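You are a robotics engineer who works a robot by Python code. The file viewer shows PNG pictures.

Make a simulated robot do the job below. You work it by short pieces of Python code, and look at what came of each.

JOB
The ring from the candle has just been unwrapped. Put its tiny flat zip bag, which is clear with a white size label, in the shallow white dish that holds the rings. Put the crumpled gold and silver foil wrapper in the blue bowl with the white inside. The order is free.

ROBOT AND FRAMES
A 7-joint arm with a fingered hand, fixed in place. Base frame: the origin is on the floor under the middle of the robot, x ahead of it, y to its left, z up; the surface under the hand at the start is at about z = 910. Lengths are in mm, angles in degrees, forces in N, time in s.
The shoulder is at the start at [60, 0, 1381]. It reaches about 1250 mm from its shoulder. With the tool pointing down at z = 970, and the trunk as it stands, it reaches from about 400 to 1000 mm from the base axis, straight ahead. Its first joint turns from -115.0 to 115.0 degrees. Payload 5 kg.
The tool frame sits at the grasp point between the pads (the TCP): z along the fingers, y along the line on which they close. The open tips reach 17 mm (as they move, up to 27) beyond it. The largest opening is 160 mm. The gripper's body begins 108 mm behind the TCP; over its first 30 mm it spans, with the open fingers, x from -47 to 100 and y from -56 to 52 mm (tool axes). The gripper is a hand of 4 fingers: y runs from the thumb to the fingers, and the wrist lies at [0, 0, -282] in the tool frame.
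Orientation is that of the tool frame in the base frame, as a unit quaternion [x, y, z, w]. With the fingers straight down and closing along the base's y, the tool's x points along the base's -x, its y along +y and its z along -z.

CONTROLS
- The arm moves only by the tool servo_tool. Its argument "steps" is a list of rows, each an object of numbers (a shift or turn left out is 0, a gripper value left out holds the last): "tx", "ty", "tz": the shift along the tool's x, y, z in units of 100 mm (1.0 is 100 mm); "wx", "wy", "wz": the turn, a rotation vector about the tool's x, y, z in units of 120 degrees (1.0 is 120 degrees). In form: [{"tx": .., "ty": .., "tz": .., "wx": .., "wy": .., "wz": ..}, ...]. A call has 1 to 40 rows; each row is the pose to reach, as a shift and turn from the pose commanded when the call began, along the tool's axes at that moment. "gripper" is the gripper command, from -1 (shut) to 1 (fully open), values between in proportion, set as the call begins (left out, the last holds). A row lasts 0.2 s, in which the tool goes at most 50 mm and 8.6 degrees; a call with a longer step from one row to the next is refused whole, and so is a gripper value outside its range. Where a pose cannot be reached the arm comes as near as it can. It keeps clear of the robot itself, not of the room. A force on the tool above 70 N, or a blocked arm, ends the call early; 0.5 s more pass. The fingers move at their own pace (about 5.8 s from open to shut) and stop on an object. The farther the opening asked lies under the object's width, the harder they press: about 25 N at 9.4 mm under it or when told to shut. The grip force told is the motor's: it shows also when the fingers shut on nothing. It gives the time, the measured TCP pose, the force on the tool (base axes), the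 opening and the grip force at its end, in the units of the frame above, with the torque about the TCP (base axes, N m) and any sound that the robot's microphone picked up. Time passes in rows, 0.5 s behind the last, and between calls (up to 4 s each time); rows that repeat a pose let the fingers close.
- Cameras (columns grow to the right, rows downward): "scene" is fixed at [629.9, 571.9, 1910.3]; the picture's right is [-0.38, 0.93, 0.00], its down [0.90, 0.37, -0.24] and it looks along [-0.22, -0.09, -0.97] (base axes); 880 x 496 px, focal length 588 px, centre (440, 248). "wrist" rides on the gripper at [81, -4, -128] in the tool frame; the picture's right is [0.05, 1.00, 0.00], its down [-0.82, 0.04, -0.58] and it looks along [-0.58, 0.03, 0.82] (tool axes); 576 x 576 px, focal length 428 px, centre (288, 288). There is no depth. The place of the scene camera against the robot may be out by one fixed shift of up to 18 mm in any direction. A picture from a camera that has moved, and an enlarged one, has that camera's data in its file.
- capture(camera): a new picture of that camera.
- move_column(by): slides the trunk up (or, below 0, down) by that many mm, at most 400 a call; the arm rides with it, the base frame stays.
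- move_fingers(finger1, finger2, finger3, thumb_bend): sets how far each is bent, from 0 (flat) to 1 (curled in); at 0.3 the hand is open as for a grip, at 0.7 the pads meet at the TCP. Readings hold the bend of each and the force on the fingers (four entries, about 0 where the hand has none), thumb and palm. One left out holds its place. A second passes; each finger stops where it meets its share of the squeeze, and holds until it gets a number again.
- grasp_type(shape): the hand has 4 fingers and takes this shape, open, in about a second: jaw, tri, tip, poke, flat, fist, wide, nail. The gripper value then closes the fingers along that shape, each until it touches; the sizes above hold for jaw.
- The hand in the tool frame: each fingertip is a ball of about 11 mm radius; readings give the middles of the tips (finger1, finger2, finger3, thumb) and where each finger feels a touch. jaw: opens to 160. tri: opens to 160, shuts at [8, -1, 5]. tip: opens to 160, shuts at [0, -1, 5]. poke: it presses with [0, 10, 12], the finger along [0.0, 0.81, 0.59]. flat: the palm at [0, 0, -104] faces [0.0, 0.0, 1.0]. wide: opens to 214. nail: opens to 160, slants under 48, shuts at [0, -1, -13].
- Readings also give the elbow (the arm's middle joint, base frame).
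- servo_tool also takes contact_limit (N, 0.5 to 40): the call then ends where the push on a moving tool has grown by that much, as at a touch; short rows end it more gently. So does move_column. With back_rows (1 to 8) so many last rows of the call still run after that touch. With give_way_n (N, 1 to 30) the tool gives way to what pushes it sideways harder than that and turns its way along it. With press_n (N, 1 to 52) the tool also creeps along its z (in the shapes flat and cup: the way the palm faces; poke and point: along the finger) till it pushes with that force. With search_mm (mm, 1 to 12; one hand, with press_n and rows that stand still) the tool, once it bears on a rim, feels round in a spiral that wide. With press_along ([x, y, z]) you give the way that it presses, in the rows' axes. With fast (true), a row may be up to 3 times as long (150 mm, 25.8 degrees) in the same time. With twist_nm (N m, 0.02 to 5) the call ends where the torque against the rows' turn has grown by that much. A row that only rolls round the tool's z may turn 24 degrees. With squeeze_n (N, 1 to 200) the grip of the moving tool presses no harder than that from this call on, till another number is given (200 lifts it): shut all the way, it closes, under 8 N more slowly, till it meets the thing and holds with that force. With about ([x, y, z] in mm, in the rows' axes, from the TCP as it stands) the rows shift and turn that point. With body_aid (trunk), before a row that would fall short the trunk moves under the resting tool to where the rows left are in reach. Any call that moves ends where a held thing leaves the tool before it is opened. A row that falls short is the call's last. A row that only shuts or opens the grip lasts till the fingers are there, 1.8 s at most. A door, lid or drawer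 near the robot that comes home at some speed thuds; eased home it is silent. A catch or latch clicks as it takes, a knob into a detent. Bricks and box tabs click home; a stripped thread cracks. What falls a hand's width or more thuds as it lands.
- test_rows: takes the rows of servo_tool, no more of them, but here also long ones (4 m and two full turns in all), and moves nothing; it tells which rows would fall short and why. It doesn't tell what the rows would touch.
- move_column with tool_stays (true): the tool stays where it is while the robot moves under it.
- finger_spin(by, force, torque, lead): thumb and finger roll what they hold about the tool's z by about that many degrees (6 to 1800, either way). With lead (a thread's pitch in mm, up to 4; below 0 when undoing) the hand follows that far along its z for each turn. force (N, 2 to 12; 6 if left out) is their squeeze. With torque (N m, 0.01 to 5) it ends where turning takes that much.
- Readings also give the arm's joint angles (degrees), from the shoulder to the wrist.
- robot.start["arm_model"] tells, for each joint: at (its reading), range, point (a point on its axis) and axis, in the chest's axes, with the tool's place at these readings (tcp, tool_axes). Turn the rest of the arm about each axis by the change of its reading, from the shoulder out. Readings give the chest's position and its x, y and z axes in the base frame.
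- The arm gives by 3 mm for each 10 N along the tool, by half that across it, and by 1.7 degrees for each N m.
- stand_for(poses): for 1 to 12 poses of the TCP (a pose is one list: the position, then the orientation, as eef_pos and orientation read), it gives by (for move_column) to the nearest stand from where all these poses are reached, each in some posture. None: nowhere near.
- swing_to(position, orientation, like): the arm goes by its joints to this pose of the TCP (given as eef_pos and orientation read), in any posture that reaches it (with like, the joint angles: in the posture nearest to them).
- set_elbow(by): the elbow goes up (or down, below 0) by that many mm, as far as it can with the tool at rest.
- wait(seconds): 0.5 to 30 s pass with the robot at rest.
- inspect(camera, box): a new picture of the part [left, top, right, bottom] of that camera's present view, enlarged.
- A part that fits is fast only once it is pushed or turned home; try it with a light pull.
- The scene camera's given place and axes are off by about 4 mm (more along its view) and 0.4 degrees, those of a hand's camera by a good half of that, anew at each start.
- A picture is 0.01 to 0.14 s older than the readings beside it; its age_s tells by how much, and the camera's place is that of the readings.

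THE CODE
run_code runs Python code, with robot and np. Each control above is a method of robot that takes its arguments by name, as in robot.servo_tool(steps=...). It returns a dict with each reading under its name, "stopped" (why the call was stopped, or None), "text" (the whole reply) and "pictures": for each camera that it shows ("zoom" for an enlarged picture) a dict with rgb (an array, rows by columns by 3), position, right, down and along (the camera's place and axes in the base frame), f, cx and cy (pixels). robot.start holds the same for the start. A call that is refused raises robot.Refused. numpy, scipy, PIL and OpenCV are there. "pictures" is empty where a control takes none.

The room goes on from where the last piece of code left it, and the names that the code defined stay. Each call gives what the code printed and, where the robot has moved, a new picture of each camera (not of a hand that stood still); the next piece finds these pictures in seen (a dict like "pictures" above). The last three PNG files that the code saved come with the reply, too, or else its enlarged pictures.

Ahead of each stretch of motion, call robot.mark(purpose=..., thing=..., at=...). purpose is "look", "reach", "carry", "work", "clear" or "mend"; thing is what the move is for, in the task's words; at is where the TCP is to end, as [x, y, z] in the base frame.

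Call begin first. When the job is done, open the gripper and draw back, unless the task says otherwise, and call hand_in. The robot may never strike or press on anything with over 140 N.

Request:
begin()

```text
The code runs in /workdir/runs/start0.
time: 0.0
eef_pos: [666.2, 316.0, 1205.1]
orientation: [0.001, 1.0, 0.0, 0.0]
force: [-1.1, 0.1, -0.1]
wrist_torque: [0.0, 0.02, 0.01]
opening: 159.9
finger_force: 0.1
shape: jaw
bend: [0.3, 0.3, 0.3, 0.3]
finger forces: [0.0, 0.0, 0.0, 0.0, 0.1, 0.1]
fingertips: [[29.7, 91.1, 7.6], [0.2, 89.9, 7.3], [-29.6, 90.5, 7.5], [0.4, -92.5, 3.7]]
joint angles: [-18.3, 34.7, 12.5, 98.8, -9.6, 47.5, -54.9]
elbow: [360.3, 112.2, 1766.7]
trunk travel left (down, up): [-736.0, 254.0]
chest position: [0.3, -0.1, 1380.9]
chest axes: [[1.0, 0.0, -0.0001], [0.0, 1.0, -0.0002], [0.0001, 0.0002, 1.0]]
at 0 s; pictures: scene, wrist
```

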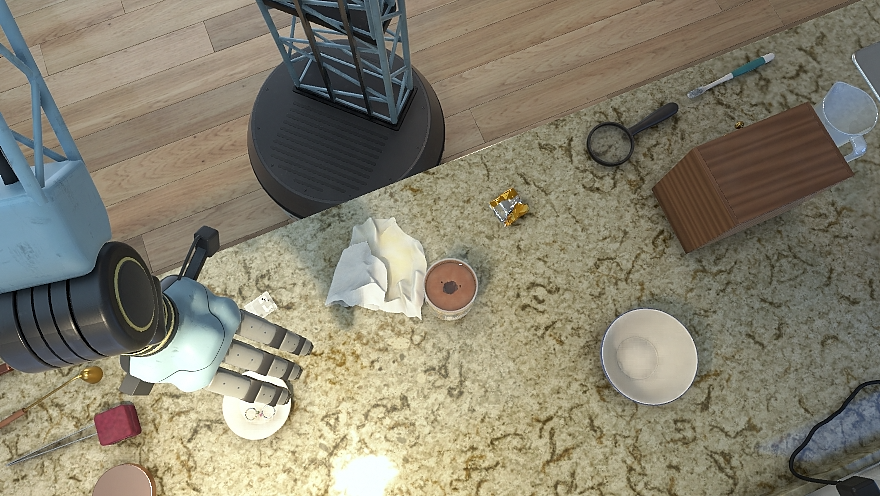

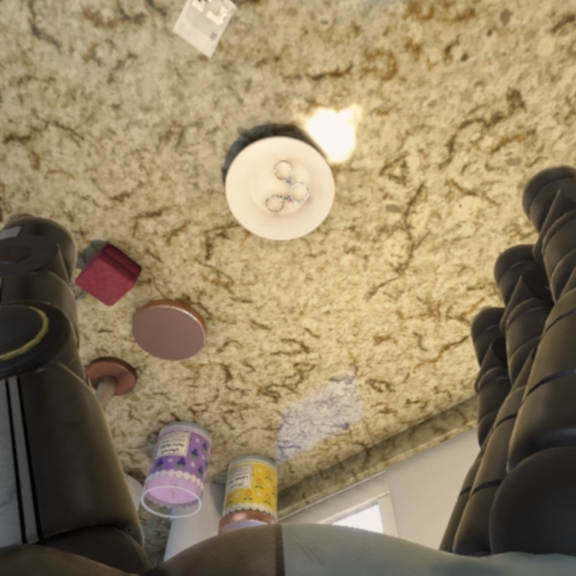

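```python
import numpy as np
from PIL import Image
print(robot.start.keys())
for k,v in robot.start['pictures'].items():
    print(k,{a:b for a,b in v.items() if a!='rgb'})
print(robot.start['arm_model'])
def zoom(cam,box,name):
    r=robot.inspect(camera=cam,box=box)
    p=r['pictures']['zoom']
    Image.fromarray(np.asarray(p['rgb']).astype('uint8')).save(name)
    print({a:b for a,b in p.items() if a!='rgb'},p['rgb'].shape)
    return p
z1=zoom('scene',[220,265,300,345],'a.png')
z2=zoom('scene',[470,170,550,250],'b.png')
z3=zoom('wrist',[155,0,255,100],'c.png')
```

```text
dict_keys(['stopped', 'text', 'time', 'eef_pos', 'orientation', 'force', 'wrist_torque', 'opening', 'finger_force', 'shape', 'bend', 'finger forces', 'fingertips', 'joint angles', 'elbow', 'trunk travel left (down, up)', 'chest position', 'chest axes', 'pictures', 'arm_model'])
scene {'position': array([ 629.9,  571.9, 1910.3]), 'right': array([-0.3792,  0.9253,  0.    ]), 'down': array([ 0.8977,  0.3679, -0.2424]), 'along': array([-0.2243, -0.0919, -0.9702]), 'f': 588.4, 'cx': 440.0, 'cy': 248.0, 'age_s': 0.083}
wrist {'position': array([ 585. ,  311.8, 1334.9]), 'right': array([-5.310e-02,  9.986e-01,  5.000e-04]), 'down': array([0.8156, 0.0431, 0.577 ]), 'along': array([ 0.5763,  0.0311, -0.8167]), 'f': 428.3, 'cx': 288.0, 'cy': 288.0, 'age_s': 0.085}
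{'at': [-18.28, 34.7, 12.49, 98.8, -9.6, 47.54, -54.9], 'range': [[-112.0, 112.0], [-18.0, 155.0], [-147.0, 147.0], [2.0, 147.0], [-164.0, 164.0], [-115.0, 115.0], [-172.0, 172.0]], 'point': [[59.9, -0.3, -99.9], [59.9, -0.3, 0.1], [140.8, 26.4, 123.2], [359.7, 108.5, 386.5], [476.4, 181.8, 318.4], [665.5, 314.8, 106.9], [665.5, 314.8, 36.9]], 'axis': [[0.0001, 0.0002, -1.0], [-0.3137, 0.9495, 0.0002], [0.5405, 0.1784, 0.8222], [-0.475, 0.8713, 0.1232], [0.6035, 0.4245, -0.6749], [-0.5752, 0.818, 0.0002], [0.0, 0.0002, -1.0]], 'slides': [False, False, False, False, False, False, False], 'tcp': [665.5, 314.8, -174.8], 'tool_axes': [[-1.0, -0.0002, 0.0], [-0.0002, 1.0, 0.0002], [0.0, 0.0002, -1.0]]}
{'position': array([ 629.9,  571.9, 1910.3]), 'right': array([-0.3792,  0.9253,  0.    ]), 'down': array([ 0.8977,  0.3679, -0.2424]), 'along': array([-0.2243, -0.0919, -0.9702]), 'f': 3648.0, 'cx': 1556.0, 'cy': -105.4, 'age_s': 0.083} (496, 880, 3)
{'position': array([ 629.9,  571.9, 1910.3]), 'right': array([-0.3792,  0.9253,  0.    ]), 'down': array([ 0.8977,  0.3679, -0.2424]), 'along': array([-0.2243, -0.0919, -0.9702]), 'f': 3648.0, 'cx': 6.0, 'cy': 483.6, 'age_s': 0.083} (496, 880, 3)
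{'position': array([ 585. ,  311.8, 1334.9]), 'right': array([-5.310e-02,  9.986e-01,  5.000e-04]), 'down': array([0.8156, 0.0431, 0.577 ]), 'along': array([ 0.5763,  0.0311, -0.8167]), 'f': 2467.1, 'cx': 766.1, 'cy': 1658.9, 'age_s': 0.085} (576, 576, 3)
at 0 s; pictures: a.png, b.png, c.png
```

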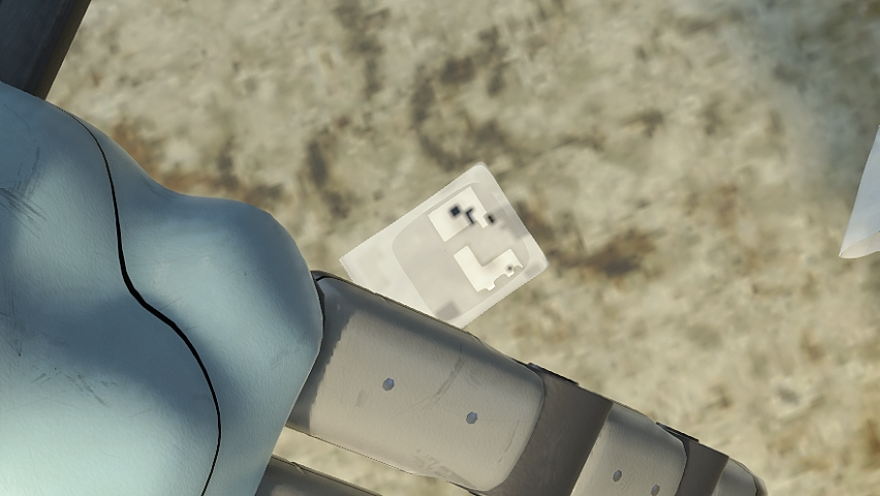

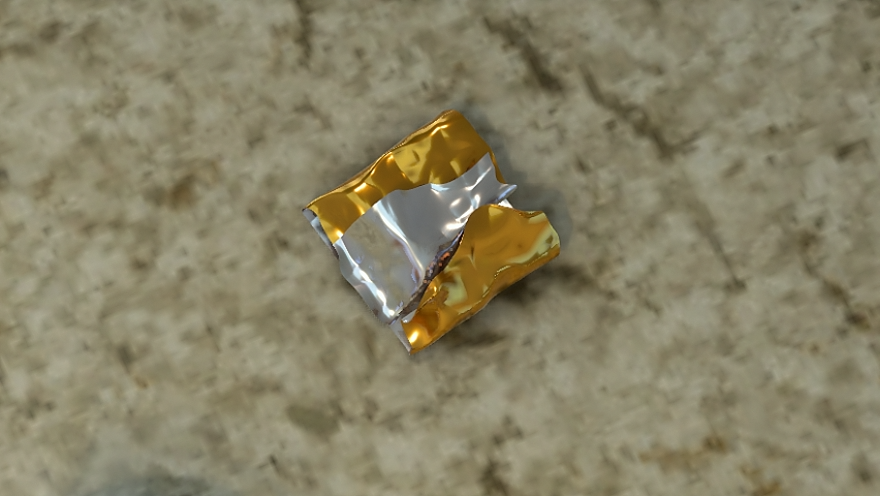

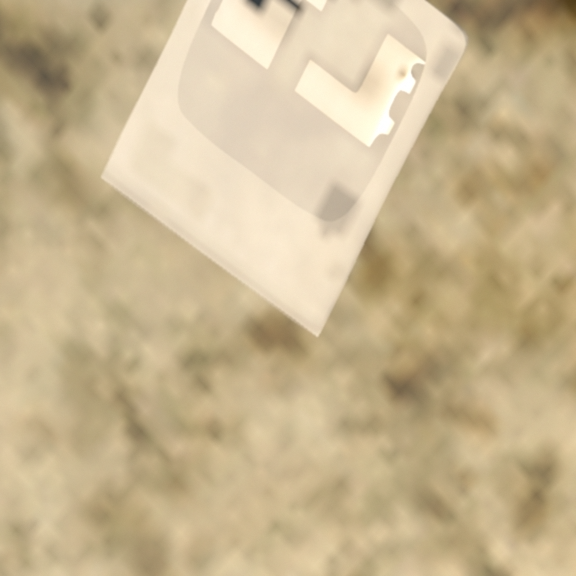

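```python
def ray(p,u,v):
    d=np.array(p['along'])+np.array(p['right'])*(u-p['cx'])/p['f']+np.array(p['down'])*(v-p['cy'])/p['f']
    return np.array(p['position'],float),d/np.linalg.norm(d)
def onz(p,u,v,z=910):
    o,d=ray(p,u,v); return o+d*(z-o[2])/d[2]
def proj(p,X):
    d=np.array(X)-p['position']; a=d@p['along']
    return np.array([p['cx']+p['f']*(d@p['right'])/a,p['cy']+p['f']*(d@p['down'])/a])
def tri(rs):
    A=np.zeros((3,3));b=np.zeros(3)
    for o,d in rs:
        M=np.eye(3)-np.outer(d,d);A+=M;b+=M@o
    X=np.linalg.solve(A,b)
    return X,[np.linalg.norm(np.cross(X-o,d)) for o,d in rs]
np.set_printoptions(precision=1,suppress=True)
print('bag scene',[onz(z1,*q,911) for q in [(339,260),(481,161),(549,264),(461,329)]])
print('bag wrist',[onz(z3,*q,911) for q in [(102,178),(319,336),(468,38)]])
print(tri([ray(z1,339,260),ray(z3,102,178)]),tri([ray(z1,549,264),ray(z3,468,38)]))
print('foil',[onz(z2,*q,918) for q in [(303,210),(452,109),(560,245),(412,354)]])
S=robot.start['pictures']['scene'];W=robot.start['pictures']['wrist']
print('dish',onz(S,257,407,925),onz(W,280,188,925),tri([ray(S,257,407),ray(W,280,188)]))
z4=zoom('scene',[200,360,320,450],'a.png')
z5=zoom('scene',[580,295,720,415],'b.png')
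z6=zoom('wrist',[210,115,350,255],'c.png')
```

```text
bag scene [array([622. , 206.4, 911. ]), array([582.4, 230.3, 911. ]), array([601. , 260.4, 911. ]), array([626.3, 246. , 911. ])]
bag wrist [array([621.8, 215.7, 911. ]), array([640.9, 246.7, 911. ]), array([601.6, 270. , 911. ])]
(array([620.2, 224.1, 954.9]), [np.float64(2.6471775803166966), np.float64(2.647177580316447)]) (array([601.1, 273.7, 952.5]), [np.float64(1.1883074593956353), np.float64(1.1883074593957181)])
foil [array([293.8, 525.9, 918. ]), array([249. , 554.5, 918. ]), array([275.8, 597.4, 918. ]), array([322. , 569.8, 918. ])]
dish [759.5 305.3 925. ] [751.7 312.8 925. ] (array([755.7, 309.3, 925.1]), [np.float64(5.2257971062539115), np.float64(5.225797106253985)])
{'position': array([ 629.9,  571.9, 1910.3]), 'right': array([-0.4,  0.9,  0. ]), 'down': array([ 0.9,  0.4, -0.2]), 'along': array([-0.2, -0.1, -1. ]), 'f': 3242.6, 'cx': 1432.0, 'cy': -617.2, 'age_s': 0.083} (496, 880, 3)
{'position': array([ 629.9,  571.9, 1910.3]), 'right': array([-0.4,  0.9,  0. ]), 'down': array([ 0.9,  0.4, -0.2]), 'along': array([-0.2, -0.1, -1. ]), 'f': 2432.0, 'cx': -428.0, 'cy': -194.3, 'age_s': 0.083} (496, 880, 3)
{'position': array([ 585. ,  311.8, 1334.9]), 'right': array([-0.1,  1. ,  0. ]), 'down': array([0.8, 0. , 0.6]), 'along': array([ 0.6,  0. , -0.8]), 'f': 1762.2, 'cx': 320.9, 'cy': 711.8, 'age_s': 0.085} (576, 576, 3)
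at 0 s; pictures: a.png, b.png, c.png
```

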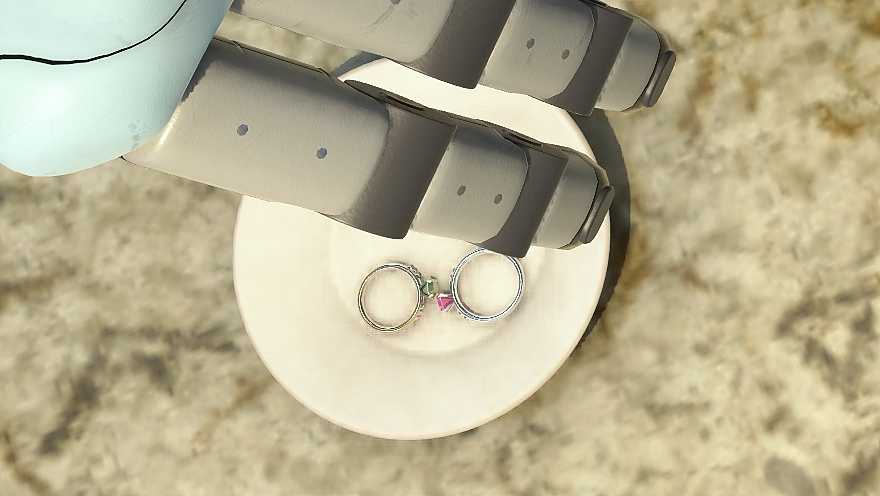

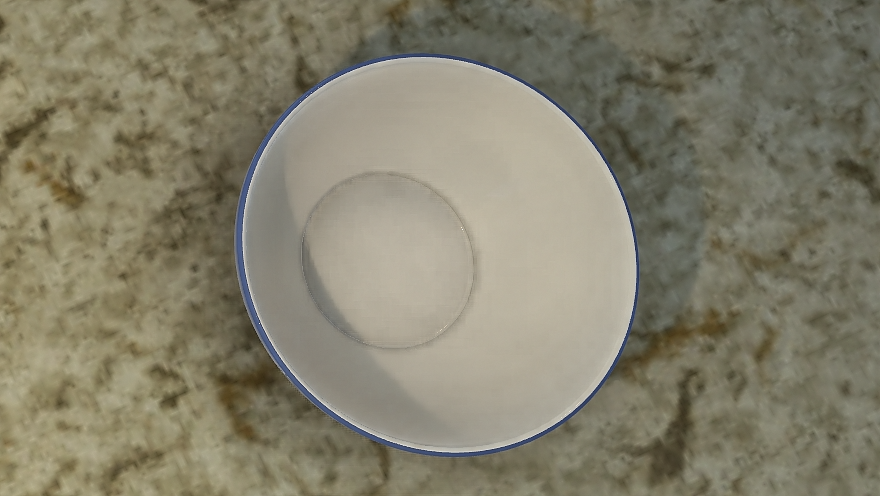

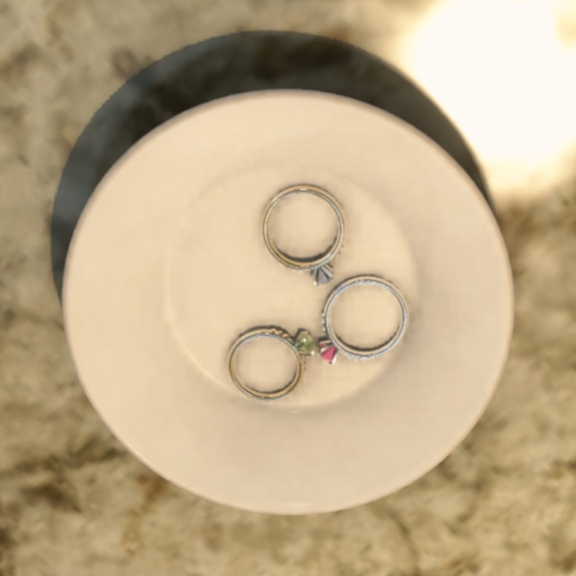

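```python
from scipy.spatial.transform import Rotation as Rot, Slerp
last=robot.start
def Rdown(yaw):
    return Rot.from_euler('z',yaw,degrees=True)*Rot.from_quat([0,1,0,0])
def cur():
    return np.array(last['eef_pos'],float),Rot.from_quat(last['orientation'])
def row(p0,R0,p,R):
    t=R0.inv().apply(np.array(p)-p0)/100; w=(R0.inv()*R).as_rotvec(degrees=True)/120
    return dict(tx=float(t[0]),ty=float(t[1]),tz=float(t[2]),wx=float(w[0]),wy=float(w[1]),wz=float(w[2]))
def path(pts,R1=None,step=35,dang=7,ease=True):
    p0,R0=cur()
    if R1 is None: R1=R0
    P=np.array([p0]+[np.array(q,float) for q in pts])
    if len(P)>2:   # round the corners
        for _ in range(3):
            Q=[P[0]]
            for i in range(len(P)-1):
                if i>0: Q.append(.75*P[i]+.25*P[i+1])
                if i<len(P)-2: Q.append(.25*P[i]+.75*P[i+1])
            Q.append(P[-1]); P=np.array(Q)
    s=np.r_[0,np.cumsum(np.linalg.norm(np.diff(P,axis=0),axis=1))]
    ang=np.degrees((R0.inv()*R1).magnitude())
    n=max(1,int(np.ceil(max(s[-1]/step,ang/dang)*(1.3 if ease else 1))))
    sl=Slerp([0,1],Rot.concatenate([R0,R1]))
    rows=[]
    for i in range(1,n+1):
        u=i/n
        if ease: u=.5*u+.5*(3*u*u-2*u**3)
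        u=min(u,1)
        p=np.array([np.interp(u*s[-1],s,P[:,k]) for k in range(3)])
        rows.append(row(p0,R0,p,sl(u)))
    return rows
def do(r):
    global last
    last=r; print(r['text']); return r
yawb=-31.6
rows=path([[611.7,242.9,975]],Rdown(yawb),step=22)
print(len(rows),robot.test_rows(steps=rows)['text'])
robot.mark(purpose='reach',thing='tiny flat zip bag',at=[611.7,242.9,914])
do(robot.grasp_type(shape='nail'))
rows=path([[611.7,242.9,975]],Rdown(yawb),step=22)
r=do(robot.servo_tool(steps=rows,gripper=-1+2*46.5/160))
```

```text
15 every row is in reach
fingertips at the last pose, as now bent (base frame): [[633.0, 334.0, 969.0], [658.0, 319.0, 969.0], [684.0, 303.0, 969.0], [563.0, 163.0, 972.0]]
time: 0.9
eef_pos: [666.2, 316.0, 1205.1]
orientation: [0.001, 1.0, 0.0, 0.0]
force: [1.4, -0.3, -0.5]
wrist_torque: [0.04, 0.0, 0.04]
opening: 159.9
finger_force: 0.1
shape: nail
bend: [0.04, 0.3, 0.04, 0.25]
finger forces: [0.1, 0.0, 0.0, 0.1, 0.0, 0.0]
fingertips: [[30.3, 123.3, -13.7], [0.2, 89.9, 7.3], [-29.4, 123.0, -13.5], [0.0, -92.2, 4.2]]
joint angles: [-18.3, 34.7, 12.5, 98.8, -9.6, 47.5, -54.9]
elbow: [360.3, 112.2, 1766.7]
trunk travel left (down, up): [-736.0, 254.0]
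chest position: [0.3, -0.1, 1380.9]
chest axes: [[1.0, 0.0, -0.0001], [0.0, 1.0, -0.0002], [0.0001, 0.0002, 1.0]]
time: 4.3
eef_pos: [610.9, 240.0, 975.9]
orientation: [0.272, 0.962, 0.0, -0.002]
force: [0.9, 0.5, 0.4]
wrist_torque: [-0.03, 0.03, -0.01]
opening: 48.2
finger_force: 0.1
shape: nail
bend: [0.02, 0.62, 0.02, 0.46]
finger forces: [0.0, 0.1, 0.1, 0.0, 0.0, 0.0]
fingertips: [[29.8, 124.1, -14.5], [0.5, 34.2, -11.6], [-29.7, 122.7, -12.9], [-0.3, -36.0, -14.1]]
joint angles: [-21.7, 49.0, 2.3, 111.0, -4.6, 20.3, -31.0]
elbow: [438.4, 152.2, 1677.6]
joints allow a turn about the tool's z of: [260.0, -190.0]
trunk travel left (down, up): [-736.0, 254.0]
chest position: [0.4, -0.0, 1380.9]
chest axes: [[1.0, 0.0, -0.0002], [0.0, 1.0, -0.0003], [0.0002, 0.0003, 1.0]]
at 4 s; pictures: scene, wrist
```

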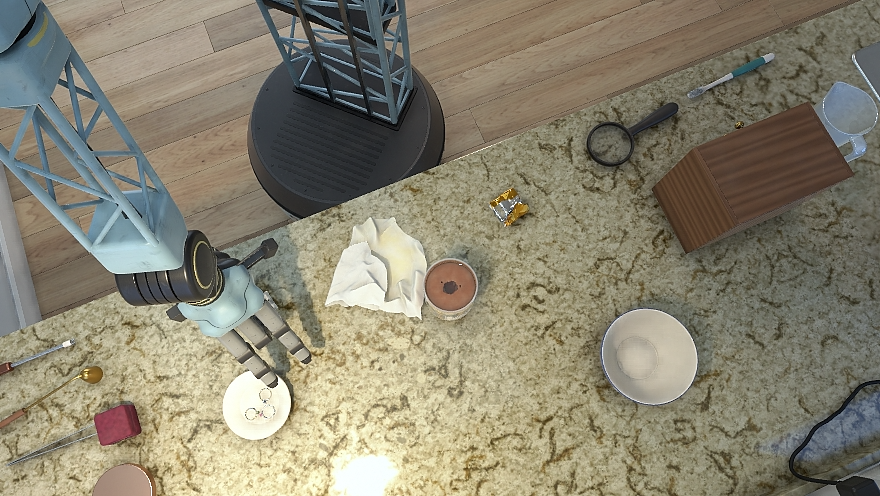

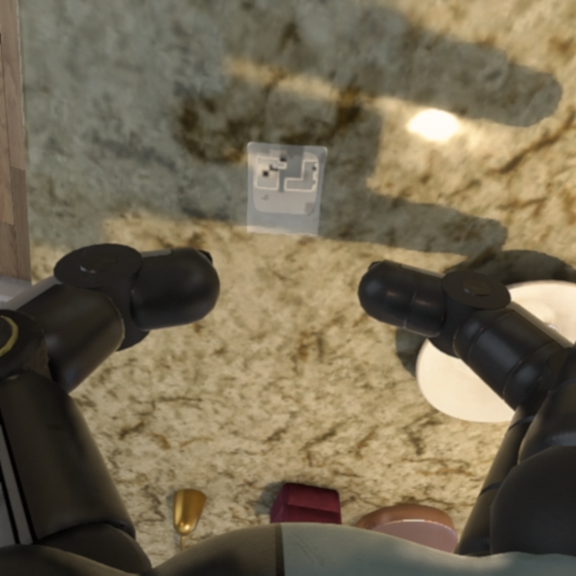

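```python
W1=seen['wrist'];S1=seen['scene']
np.set_printoptions(precision=3,suppress=True)
z7=zoom('wrist',[227,130,347,250],'a.png')
z8=zoom('wrist',[396,260,576,440],'b.png')
z9=zoom('scene',[200,335,330,450],'c.png')
```

```text
{'position': array([ 540.8,  281.3, 1105.9]), 'right': array([ 0.477,  0.879, -0.003]), 'down': array([ 0.721, -0.389,  0.574]), 'along': array([ 0.503, -0.276, -0.819]), 'f': 2055.9, 'cx': 292.8, 'cy': 758.4, 'age_s': 0.087} (576, 576, 3)
{'position': array([ 540.8,  281.3, 1105.9]), 'right': array([ 0.477,  0.879, -0.003]), 'down': array([ 0.721, -0.389,  0.574]), 'along': array([ 0.503, -0.276, -0.819]), 'f': 1370.6, 'cx': -345.6, 'cy': 89.6, 'age_s': 0.087} (576, 576, 3)
{'position': array([ 629.9,  571.9, 1910.3]), 'right': array([-0.379,  0.925,  0.   ]), 'down': array([ 0.898,  0.368, -0.242]), 'along': array([-0.224, -0.092, -0.97 ]), 'f': 2537.7, 'cx': 1194.8, 'cy': -375.2, 'age_s': 0.085} (496, 880, 3)
at 4 s; pictures: a.png, b.png, c.png
```

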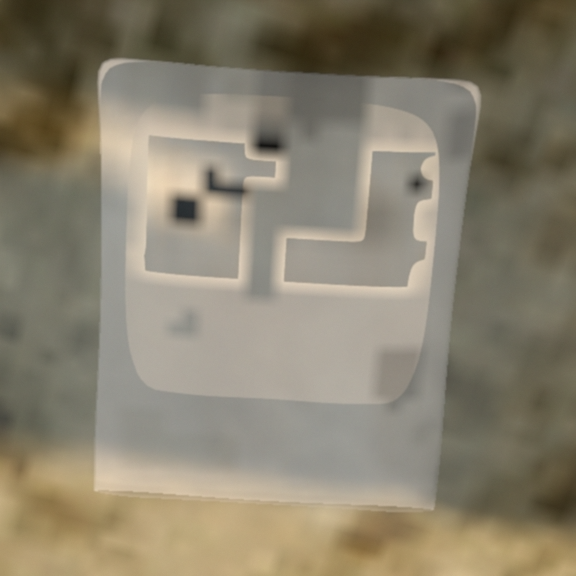

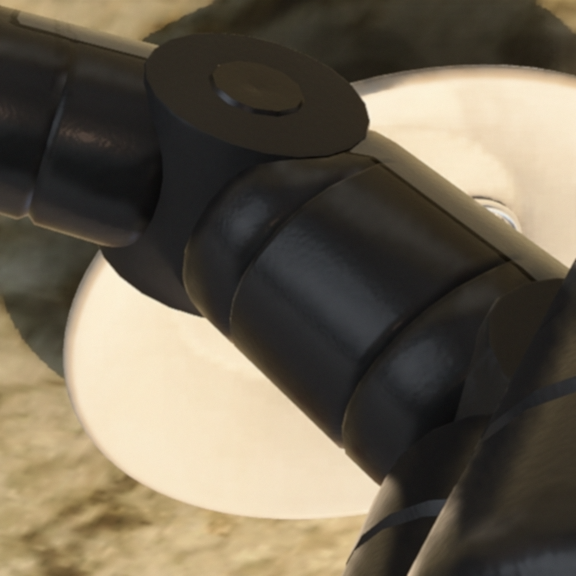

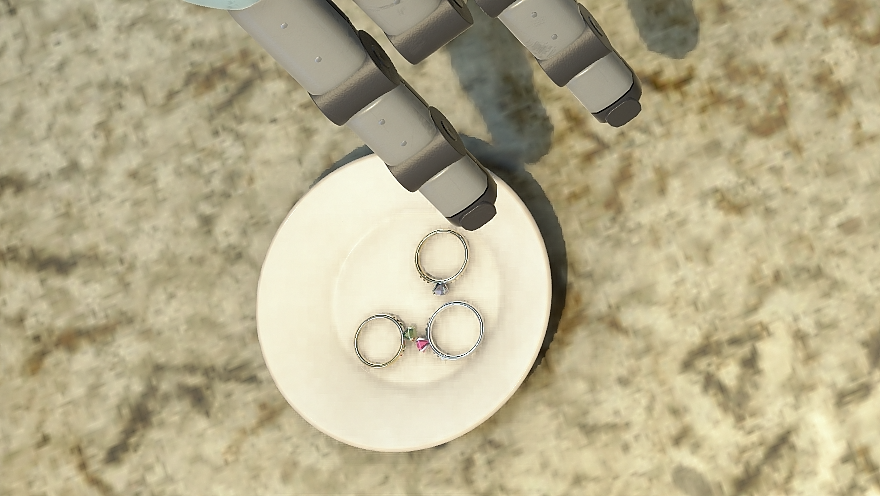

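```python
from scipy.optimize import least_squares
np.set_printoptions(precision=1,suppress=True)
for a,b in [((102,178),(95,490)),((319,336),(435,510)),((296,89),(285,281)),((371,146),(408,286)),((268,68),(238,277)),((389,35),(373,152))]:
    print(tri([ray(z3,*a),ray(z7,*b)]))
for z in (910,912):
  C=np.array([onz(z7,*q,z) for q in [(95,490),(435,510),(482,80),(99,57)]])
  print(z,C,C.mean(0),np.linalg.norm(C-np.roll(C,1,0),axis=1))
  d=C[1]-C[0]+C[2]-C[3];print('yaw',np.degrees(np.arctan2(-d[0],d[1])))
  d=C[0]-C[3]+C[1]-C[2];print('yaw',np.degrees(np.arctan2(d[1],d[0])))
obs=[(z6,q) for q in [(63,305),(288,89),(513,310),(290,514),(120,160),(450,157),(130,452),(450,450)]]+[(z8,q) for q in [(64,350),(290,518),(480,66),(360,78),(100,255),(130,470),(570,74)]]
def f(x):
    return [np.linalg.norm(onz(p,*q,x[2])[:2]-x[:2])-x[3] for p,q in obs]
s=least_squares(f,[750,312,925,57]);print(s.x,s.fun)
print('rings',[onz(z6,*q,916) for q in [(303,226),(366,317),(266,363)]])
print('rings',[onz(z9,*q,916) for q in [(441,256),(455,330),(379,341)]])
print('dish scene',[onz(z9,*q,s.x[2]) for q in [(257,305),(551,300),(404,451),(404,301)]])
```

```text
(array([621.7, 213.8, 907.8]), [np.float64(1.2319482200297562), np.float64(1.2319482200297556)])
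(array([641.4, 244.9, 907.1]), [np.float64(1.2024527115878556), np.float64(1.2024527115879)])
(array([608.9, 244. , 912.1]), [np.float64(1.159290079223543), np.float64(1.1592900792234655)])
(array([615.7, 254.3, 910.6]), [np.float64(1.2086976073747195), np.float64(1.2086976073747238)])
(array([606.6, 240. , 911.6]), [np.float64(1.1771928190452003), np.float64(1.1771928190451941)])
(array([601.9, 257.4, 910.8]), [np.float64(1.2076121969018576), np.float64(1.207612196901777)])
910 [[620.5 213.4 910. ]
 [639.9 244.2 910. ]
 [600.9 268.3 910. ]
 [581.8 237.6 910. ]] [610.8 240.9 910. ] [45.6 36.4 45.8 36.1]
yaw -32.00562750177872
yaw -31.94610479140148
912 [[619.6 214.1 912. ]
 [638.8 244.6 912. ]
 [600.3 268.5 912. ]
 [581.4 238.1 912. ]] [610.1 241.3 912. ] [45.1 36.  45.3 35.8]
yaw -32.005627501778726
yaw -31.94610479140155
[754.1 312.3 929.9  54.7] [-0.9 -0.3  0.7 -0.5 -1.   0.1 -0.7  0.2  1.4  0.6 -0.6  0.7  0.6  0.4
 -0.6]
rings [array([736.1, 315.7, 916. ]), array([758.7, 332.6, 916. ]), array([772.4, 308. , 916. ])]
rings [array([737.6, 306.3, 916. ]), array([759.9, 323.3, 916. ]), array([774.4, 298.6, 916. ])]
dish scene [array([778.1, 254.4, 929.9]), array([734.8, 355.1, 929.9]), array([803.8, 328.5, 929.9]), array([756. , 304.5, 929.9])]
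at 4 s; pictures: none, as the robot has not moved
```

```python
r=robot.capture(camera='wrist');print(r['text']);W1=r['pictures']['wrist']
if 'eef_pos' in r: last=r
p,R=cur()
for t in last['fingertips']:
    X=p+R.apply(t);print(X,proj(W1,X))
za=zoom('wrist',[140,140,440,440],'a.png')
from PIL import ImageDraw
im=Image.open('a.png');d=ImageDraw.Draw(im)
for t in last['fingertips']:
    X=p+R.apply(t);u,v=proj(za,X);rr=11*za['f']/((X-za['position'])@za['along'])
    d.ellipse([u-rr,v-rr,u+rr,v+rr],outline='red')
im.resize((1152,1152)).save('a.png')
```

```text
taken
[650.5 361.3 990.4] [700.5 226.4]
[628.4 269.4 987.5] [382.  287.4]
[700.5 329.  988.6] [598.6 364.5]
[592.4 209.2 990. ] [171.  284.1]
{'position': array([ 540.8,  281.3, 1105.9]), 'right': array([ 0.5,  0.9, -0. ]), 'down': array([ 0.7, -0.4,  0.6]), 'along': array([ 0.5, -0.3, -0.8]), 'f': 822.4, 'cx': 284.2, 'cy': 284.2, 'age_s': 0.087} (576, 576, 3)
at 4 s; pictures: a.png
```

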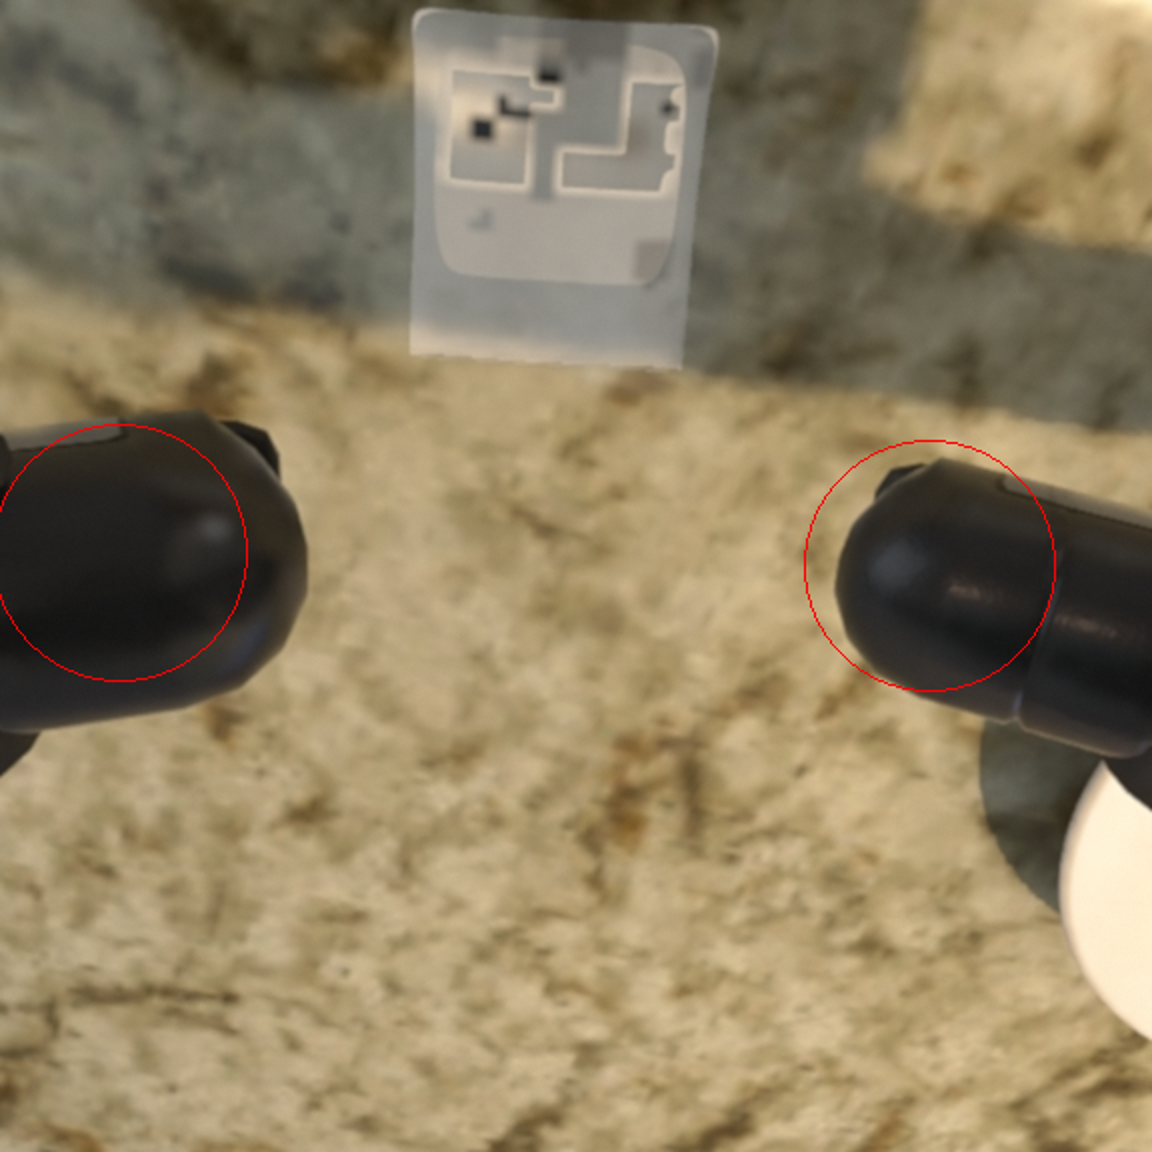

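```python
robot.mark(purpose='reach',thing='tiny flat zip bag',at=[602.6,241.5,912])
Rb=Rdown(-27.5)
p0,R0=cur()
sl=Slerp([0,1],Rot.concatenate([R0,Rb]))
rows=[]
N=12
for i in range(1,N+1):
    u=min(1,i/5); z=p0[2]+(918-p0[2])*i/N
    xy=p0[:2]+(np.array([602.6,241.5])-p0[:2])*u
    rows.append(row(p0,R0,[*xy,z],sl(u)))
r=do(robot.servo_tool(steps=rows,contact_limit=4))
za=zoom('wrist',[140,140,440,440],'a.png')
z9=zoom('scene',[200,335,330,450],'c.png')
```

```text
time: 7.1
eef_pos: [602.4, 244.4, 918.2]
orientation: [0.237, 0.972, 0.002, 0.0]
force: [0.7, -0.4, -0.5]
wrist_torque: [0.01, 0.02, -0.03]
opening: 48.2
finger_force: 0.1
shape: nail
bend: [0.02, 0.62, 0.02, 0.46]
finger forces: [0.0, 0.0, 0.0, 0.0, 0.0, 0.0]
fingertips: [[30.0, 122.9, -14.0], [0.5, 34.2, -11.6], [-29.7, 122.7, -12.9], [-0.3, -36.0, -14.1]]
joint angles: [-22.3, 54.8, 2.2, 110.1, -6.8, 15.1, -32.5]
elbow: [460.2, 166.6, 1631.3]
joints allow a turn about the tool's z of: [270.0, -190.0]
trunk travel left (down, up): [-736.0, 254.0]
chest position: [0.6, -0.0, 1380.9]
chest axes: [[1.0, 0.0, -0.0003], [0.0, 1.0, -0.0003], [0.0003, 0.0003, 1.0]]
{'position': array([ 529. ,  276.4, 1046.9]), 'right': array([0.4, 0.9, 0. ]), 'down': array([ 0.7, -0.3,  0.6]), 'along': array([ 0.5, -0.2, -0.8]), 'f': 822.4, 'cx': 284.2, 'cy': 284.2, 'age_s': 0.108} (576, 576, 3)
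{'position': array([ 629.9,  571.9, 1910.3]), 'right': array([-0.4,  0.9,  0. ]), 'down': array([ 0.9,  0.4, -0.2]), 'along': array([-0.2, -0.1, -1. ]), 'f': 2537.7, 'cx': 1194.8, 'cy': -375.2, 'age_s': 0.107} (496, 880, 3)
at 7 s; pictures: scene, wrist, a.png, c.png
```

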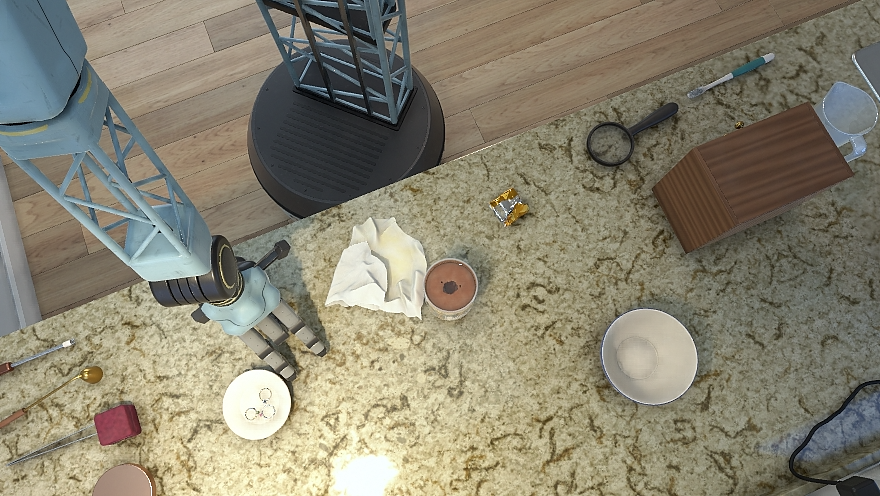

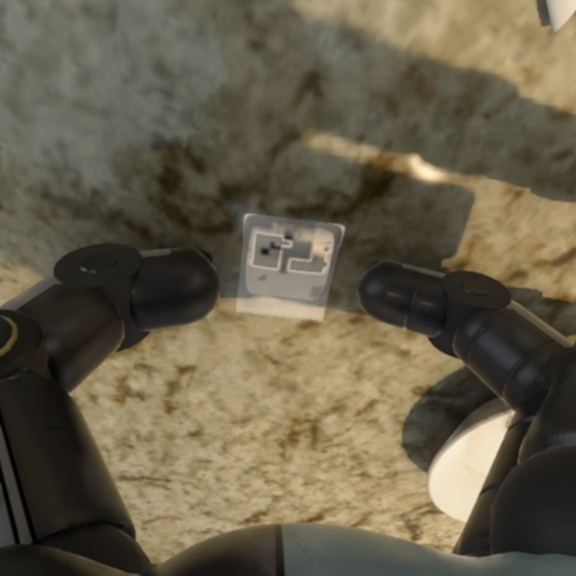

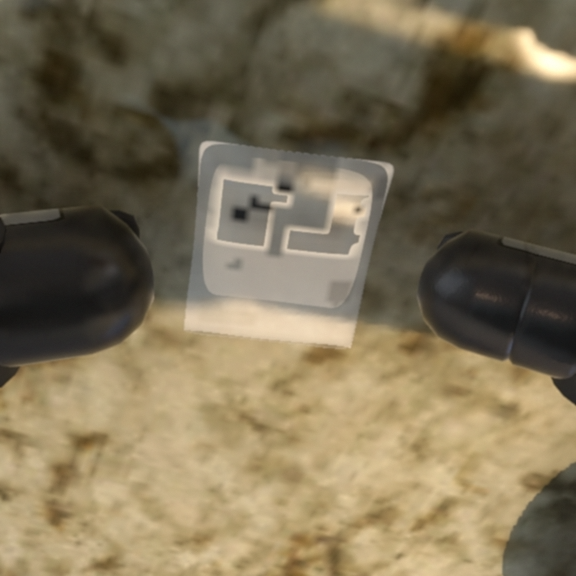

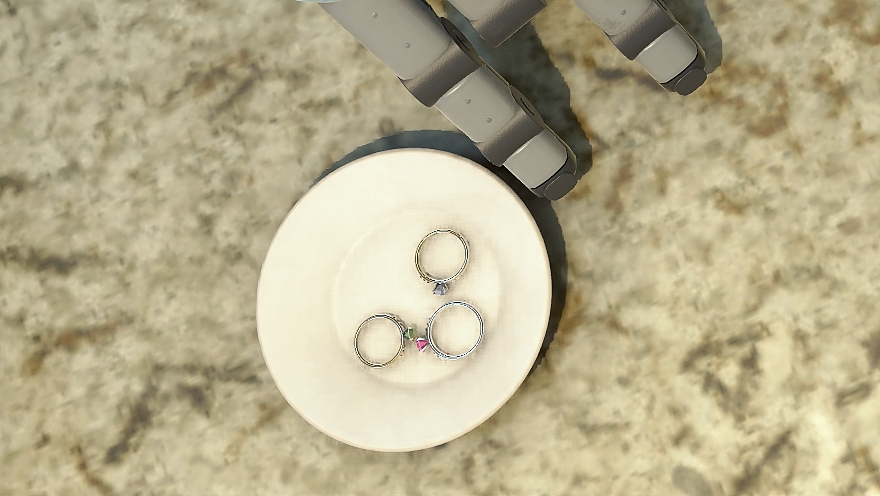

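```python
robot.mark(purpose='reach',thing='tiny flat zip bag',at=[602.4,244.4,910])
r=do(robot.servo_tool(steps=[dict(tz=0.02),dict(tz=0.03),dict(tz=0.03),dict(tz=0.03)],press_n=3))
za=zoom('wrist',[140,140,440,440],'a.png')
```

```text
time: 8.3
eef_pos: [602.2, 244.1, 912.0]
orientation: [0.237, 0.972, 0.002, 0.0]
force: [-0.1, 0.5, -0.3]
mean force: [-0.09, 0.03, 0.08]
wrist_torque: [0.04, -0.02, 0.0]
opening: 48.2
finger_force: 0.0
shape: nail
bend: [0.02, 0.62, 0.02, 0.46]
finger forces: [0.1, 0.1, 0.0, 0.1, 0.1, 0.0]
fingertips: [[30.0, 122.9, -14.0], [0.5, 34.2, -11.6], [-29.7, 122.7, -12.9], [-0.3, -36.0, -14.1]]
joint angles: [-22.4, 55.5, 2.2, 109.8, -6.8, 14.7, -32.4]
elbow: [462.2, 167.5, 1623.9]
joints allow a turn about the tool's z of: [270.0, -190.0]
trunk travel left (down, up): [-736.0, 254.0]
chest position: [0.3, -0.1, 1380.9]
chest axes: [[1.0, 0.0, -0.0001], [0.0, 1.0, -0.0002], [0.0001, 0.0002, 1.0]]
{'position': array([ 529.3,  277. , 1039.4]), 'right': array([0.4, 0.9, 0. ]), 'down': array([ 0.7, -0.3,  0.6]), 'along': array([ 0.5, -0.2, -0.8]), 'f': 822.4, 'cx': 284.2, 'cy': 284.2, 'age_s': 0.109} (576, 576, 3)
at 8 s; pictures: scene, wrist, a.png
```

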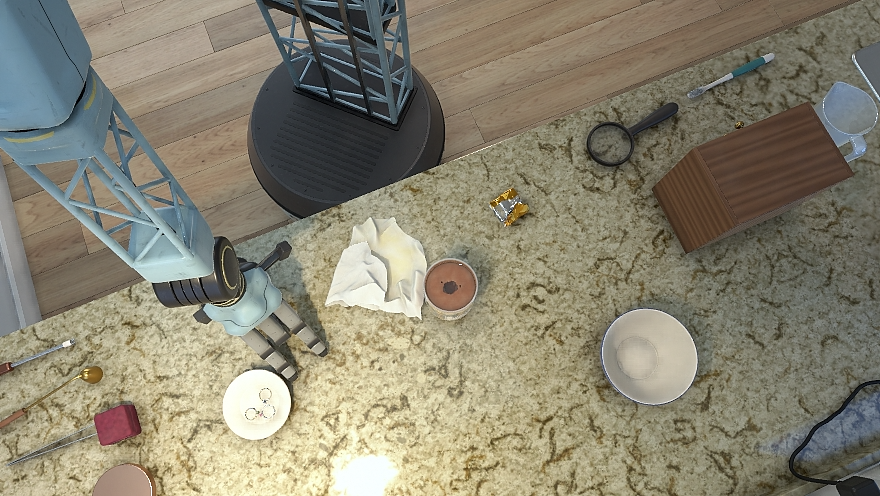

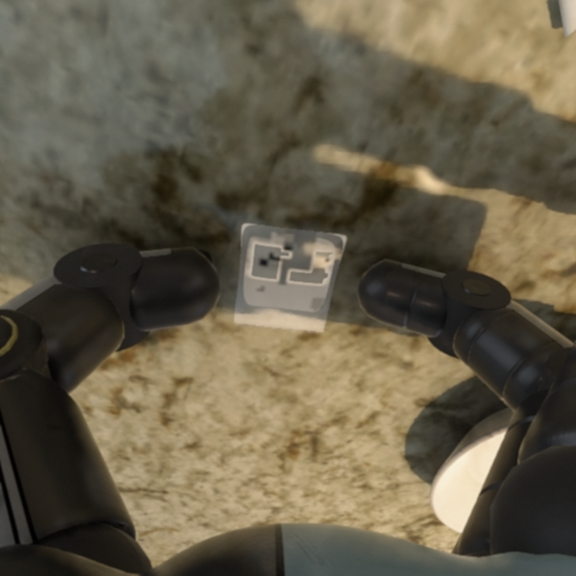

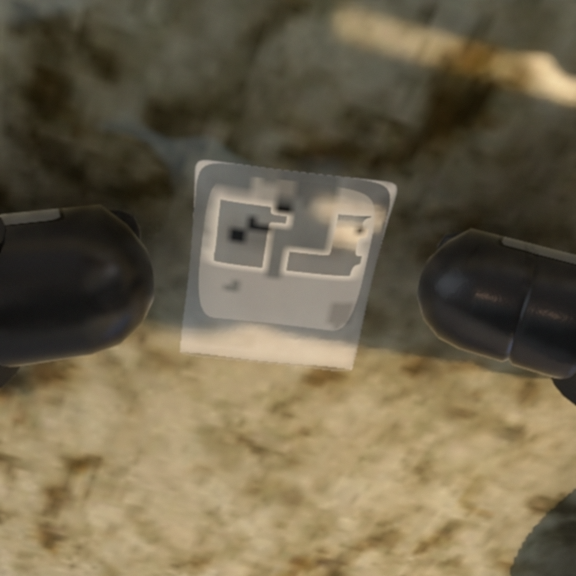

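```python
r=do(robot.servo_tool(steps=[{}]*4,press_n=3))
if r['mean force'][2]>1.5:
    r=do(robot.servo_tool(steps=[{}]*8,gripper=-1,squeeze_n=5,press_n=3))
za=zoom('wrist',[140,140,440,440],'a.png')
```

```text
time: 9.4
eef_pos: [603.5, 244.1, 908.4]
orientation: [0.237, 0.972, 0.002, 0.0]
force: [0.3, 0.9, 2.0]
mean force: [-0.22, 0.25, -0.29]
wrist_torque: [0.01, -0.03, 0.02]
opening: 48.2
finger_force: 0.1
shape: nail
bend: [0.02, 0.62, 0.02, 0.46]
finger forces: [0.1, 0.7, 0.0, 0.0, 0.0, 0.1]
fingertips: [[30.0, 122.9, -14.0], [0.5, 34.2, -11.6], [-29.7, 122.7, -12.9], [-0.3, -36.0, -14.1]]
touch: [-, [-0.7, 27.8, -0.8], -, -]
joint angles: [-22.3, 55.9, 2.2, 109.6, -6.8, 14.5, -32.4]
elbow: [463.5, 167.6, 1626.1]
joints allow a turn about the tool's z of: [270.0, -190.0]
trunk travel left (down, up): [-736.0, 254.0]
chest position: [0.4, -0.2, 1380.9]
chest axes: [[1.0, 0.0, -0.0001], [0.0, 1.0, -0.0001], [0.0001, 0.0001, 1.0]]
{'position': array([ 529.6,  277.4, 1037.9]), 'right': array([0.4, 0.9, 0. ]), 'down': array([ 0.7, -0.3,  0.6]), 'along': array([ 0.5, -0.2, -0.8]), 'f': 822.4, 'cx': 284.2, 'cy': 284.2, 'age_s': 0.093} (576, 576, 3)
at 9 s; pictures: scene, wrist, a.png
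```

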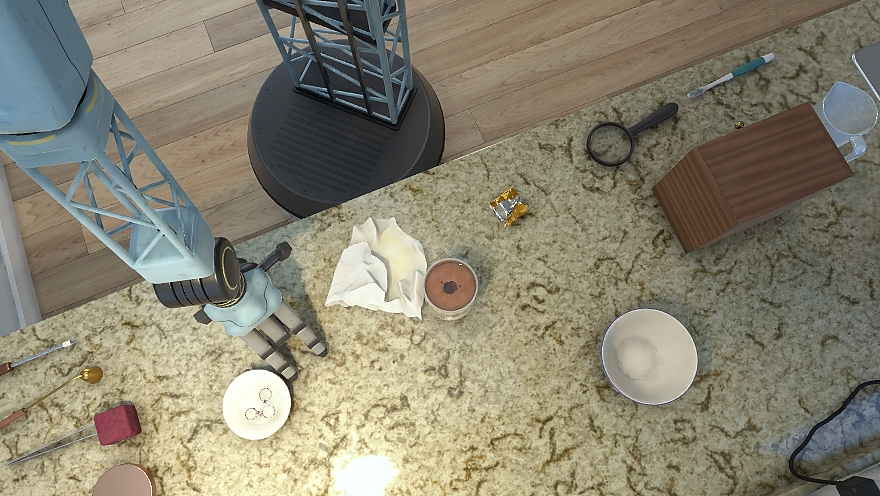

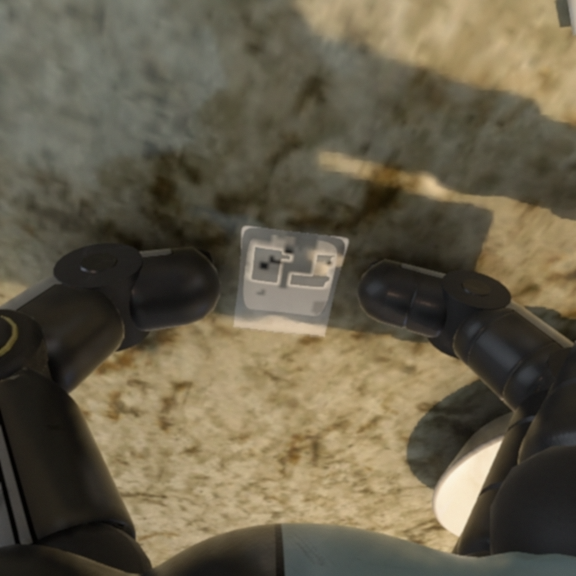

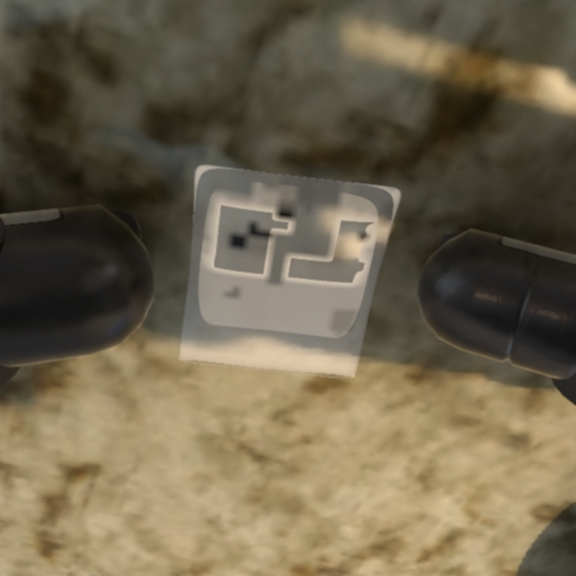

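```python
r=do(robot.servo_tool(steps=[{}]*5,press_n=3))
if r['mean force'][2]>1.2:
    r=do(robot.servo_tool(steps=[{}]*8,gripper=-1,squeeze_n=5,press_n=3))
za=zoom('wrist',[140,140,440,440],'a.png')
```

```text
time: 10.5
eef_pos: [603.1, 244.4, 908.3]
orientation: [0.237, 0.972, 0.003, 0.0]
force: [1.2, 0.5, 3.5]
mean force: [0.63, 0.51, 2.44]
wrist_torque: [0.07, -0.02, 0.01]
opening: 48.1
finger_force: 0.1
shape: nail
bend: [0.02, 0.63, 0.02, 0.46]
finger forces: [0.0, 2.9, 0.0, 0.0, 0.0, 0.0]
fingertips: [[30.0, 122.9, -14.0], [0.5, 34.2, -11.6], [-29.7, 122.7, -12.9], [-0.3, -36.0, -14.1]]
touch: [-, [0.2, 27.5, -0.7], -, -]
joint angles: [-22.3, 55.8, 2.2, 109.8, -6.8, 14.3, -32.4]
elbow: [462.9, 169.3, 1626.0]
joints allow a turn about the tool's z of: [270.0, -190.0]
trunk travel left (down, up): [-736.0, 254.0]
chest position: [0.3, -0.2, 1380.9]
chest axes: [[1.0, 0.0, 0.0], [0.0, 1.0, -0.0002], [0.0, 0.0002, 1.0]]
time: 14.8
eef_pos: [604.2, 245.6, 912.0]
orientation: [0.237, 0.972, 0.009, 0.004]
force: [0.6, 2.0, 4.8]
mean force: [1.04, 1.71, 4.44]
wrist_torque: [0.51, -0.19, -0.03]
opening: 0.3
finger_force: 5.4
shape: nail
bend: [0.13, 0.75, 0.1, 0.85]
finger forces: [3.7, 0.0, 1.2, 0.0, 0.1, 0.0]
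fingertips: [[30.1, 112.1, -5.5], [0.6, 7.8, -10.9], [-30.1, 114.1, -6.3], [0.4, -14.9, -13.7]]
touch: [[29.9, 112.0, 3.8], -, [-29.3, 112.9, 3.7], -]
joint angles: [-21.8, 55.4, 2.6, 110.2, -6.8, 13.6, -32.7]
elbow: [464.4, 165.1, 1628.4]
joints allow a turn about the tool's z of: [270.0, -190.0]
trunk travel left (down, up): [-736.0, 254.0]
chest position: [0.2, -0.1, 1380.9]
chest axes: [[1.0, 0.0, 0.0], [0.0, 1.0, -0.0002], [0.0, 0.0002, 1.0]]
{'position': array([ 528.5,  277.5, 1040.6]), 'right': array([0.4, 0.9, 0. ]), 'down': array([ 0.7, -0.3,  0.6]), 'along': array([ 0.5, -0.2, -0.8]), 'f': 822.4, 'cx': 284.2, 'cy': 284.2, 'age_s': 0.079} (576, 576, 3)
at 15 s; pictures: scene, wrist, a.png
```

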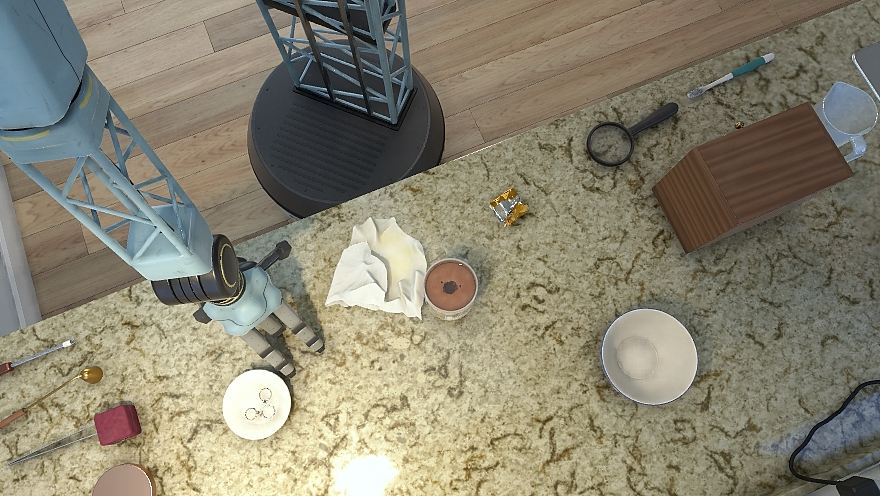

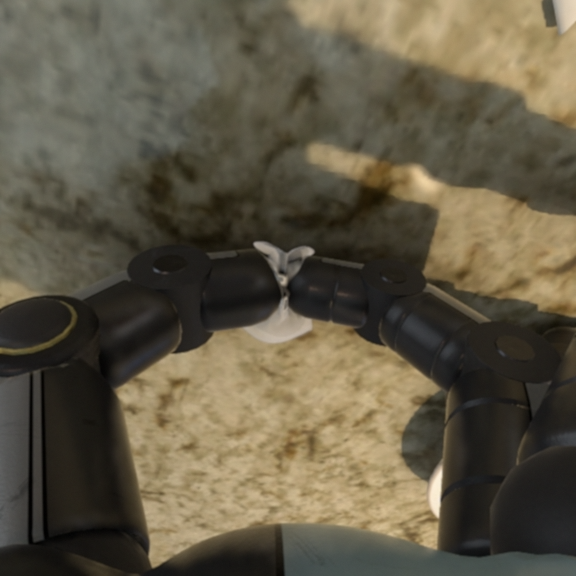

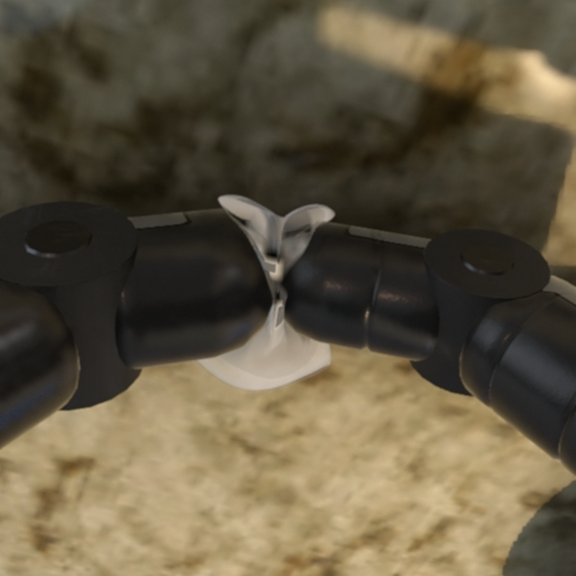

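```python
robot.mark(purpose='carry',thing='tiny flat zip bag',at=[604,245,960])
p0,R0=cur()
r=do(robot.servo_tool(steps=[row(p0,R0,p0+[0,0,8*i],R0) for i in range(1,7)]))
za=zoom('wrist',[200,200,380,380],'a.png')
z9=zoom('scene',[200,335,330,450],'c.png')
```

```text
time: 16.7
eef_pos: [603.9, 242.7, 957.9]
orientation: [0.237, 0.972, 0.001, 0.002]
force: [-0.4, -0.7, -0.1]
wrist_torque: [0.0, -0.01, 0.01]
opening: 0.3
finger_force: 4.9
shape: nail
bend: [0.23, 0.75, 0.12, 0.85]
finger forces: [0.0, 0.0, 0.0, 0.1, 0.0, 0.0]
fingertips: [[30.4, 99.5, 3.1], [0.6, 7.8, -10.9], [-30.1, 110.3, -3.6], [0.4, -14.9, -13.7]]
joint angles: [-22.1, 50.6, 2.6, 111.7, -6.9, 17.7, -32.4]
elbow: [438.4, 156.5, 1663.2]
joints allow a turn about the tool's z of: [270.0, -190.0]
trunk travel left (down, up): [-736.0, 254.0]
chest position: [0.4, -0.2, 1380.9]
chest axes: [[1.0, 0.0, -0.0001], [0.0, 1.0, -0.0001], [0.0001, 0.0001, 1.0]]
{'position': array([ 528.5,  276.6, 1084.2]), 'right': array([0.4, 0.9, 0. ]), 'down': array([ 0.7, -0.3,  0.6]), 'along': array([ 0.5, -0.2, -0.8]), 'f': 1370.6, 'cx': 281.6, 'cy': 281.6, 'age_s': 0.087} (576, 576, 3)
{'position': array([ 629.9,  571.9, 1910.3]), 'right': array([-0.4,  0.9,  0. ]), 'down': array([ 0.9,  0.4, -0.2]), 'along': array([-0.2, -0.1, -1. ]), 'f': 2537.7, 'cx': 1194.8, 'cy': -375.2, 'age_s': 0.085} (496, 880, 3)
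at 17 s; pictures: scene, wrist, a.png, c.png
```

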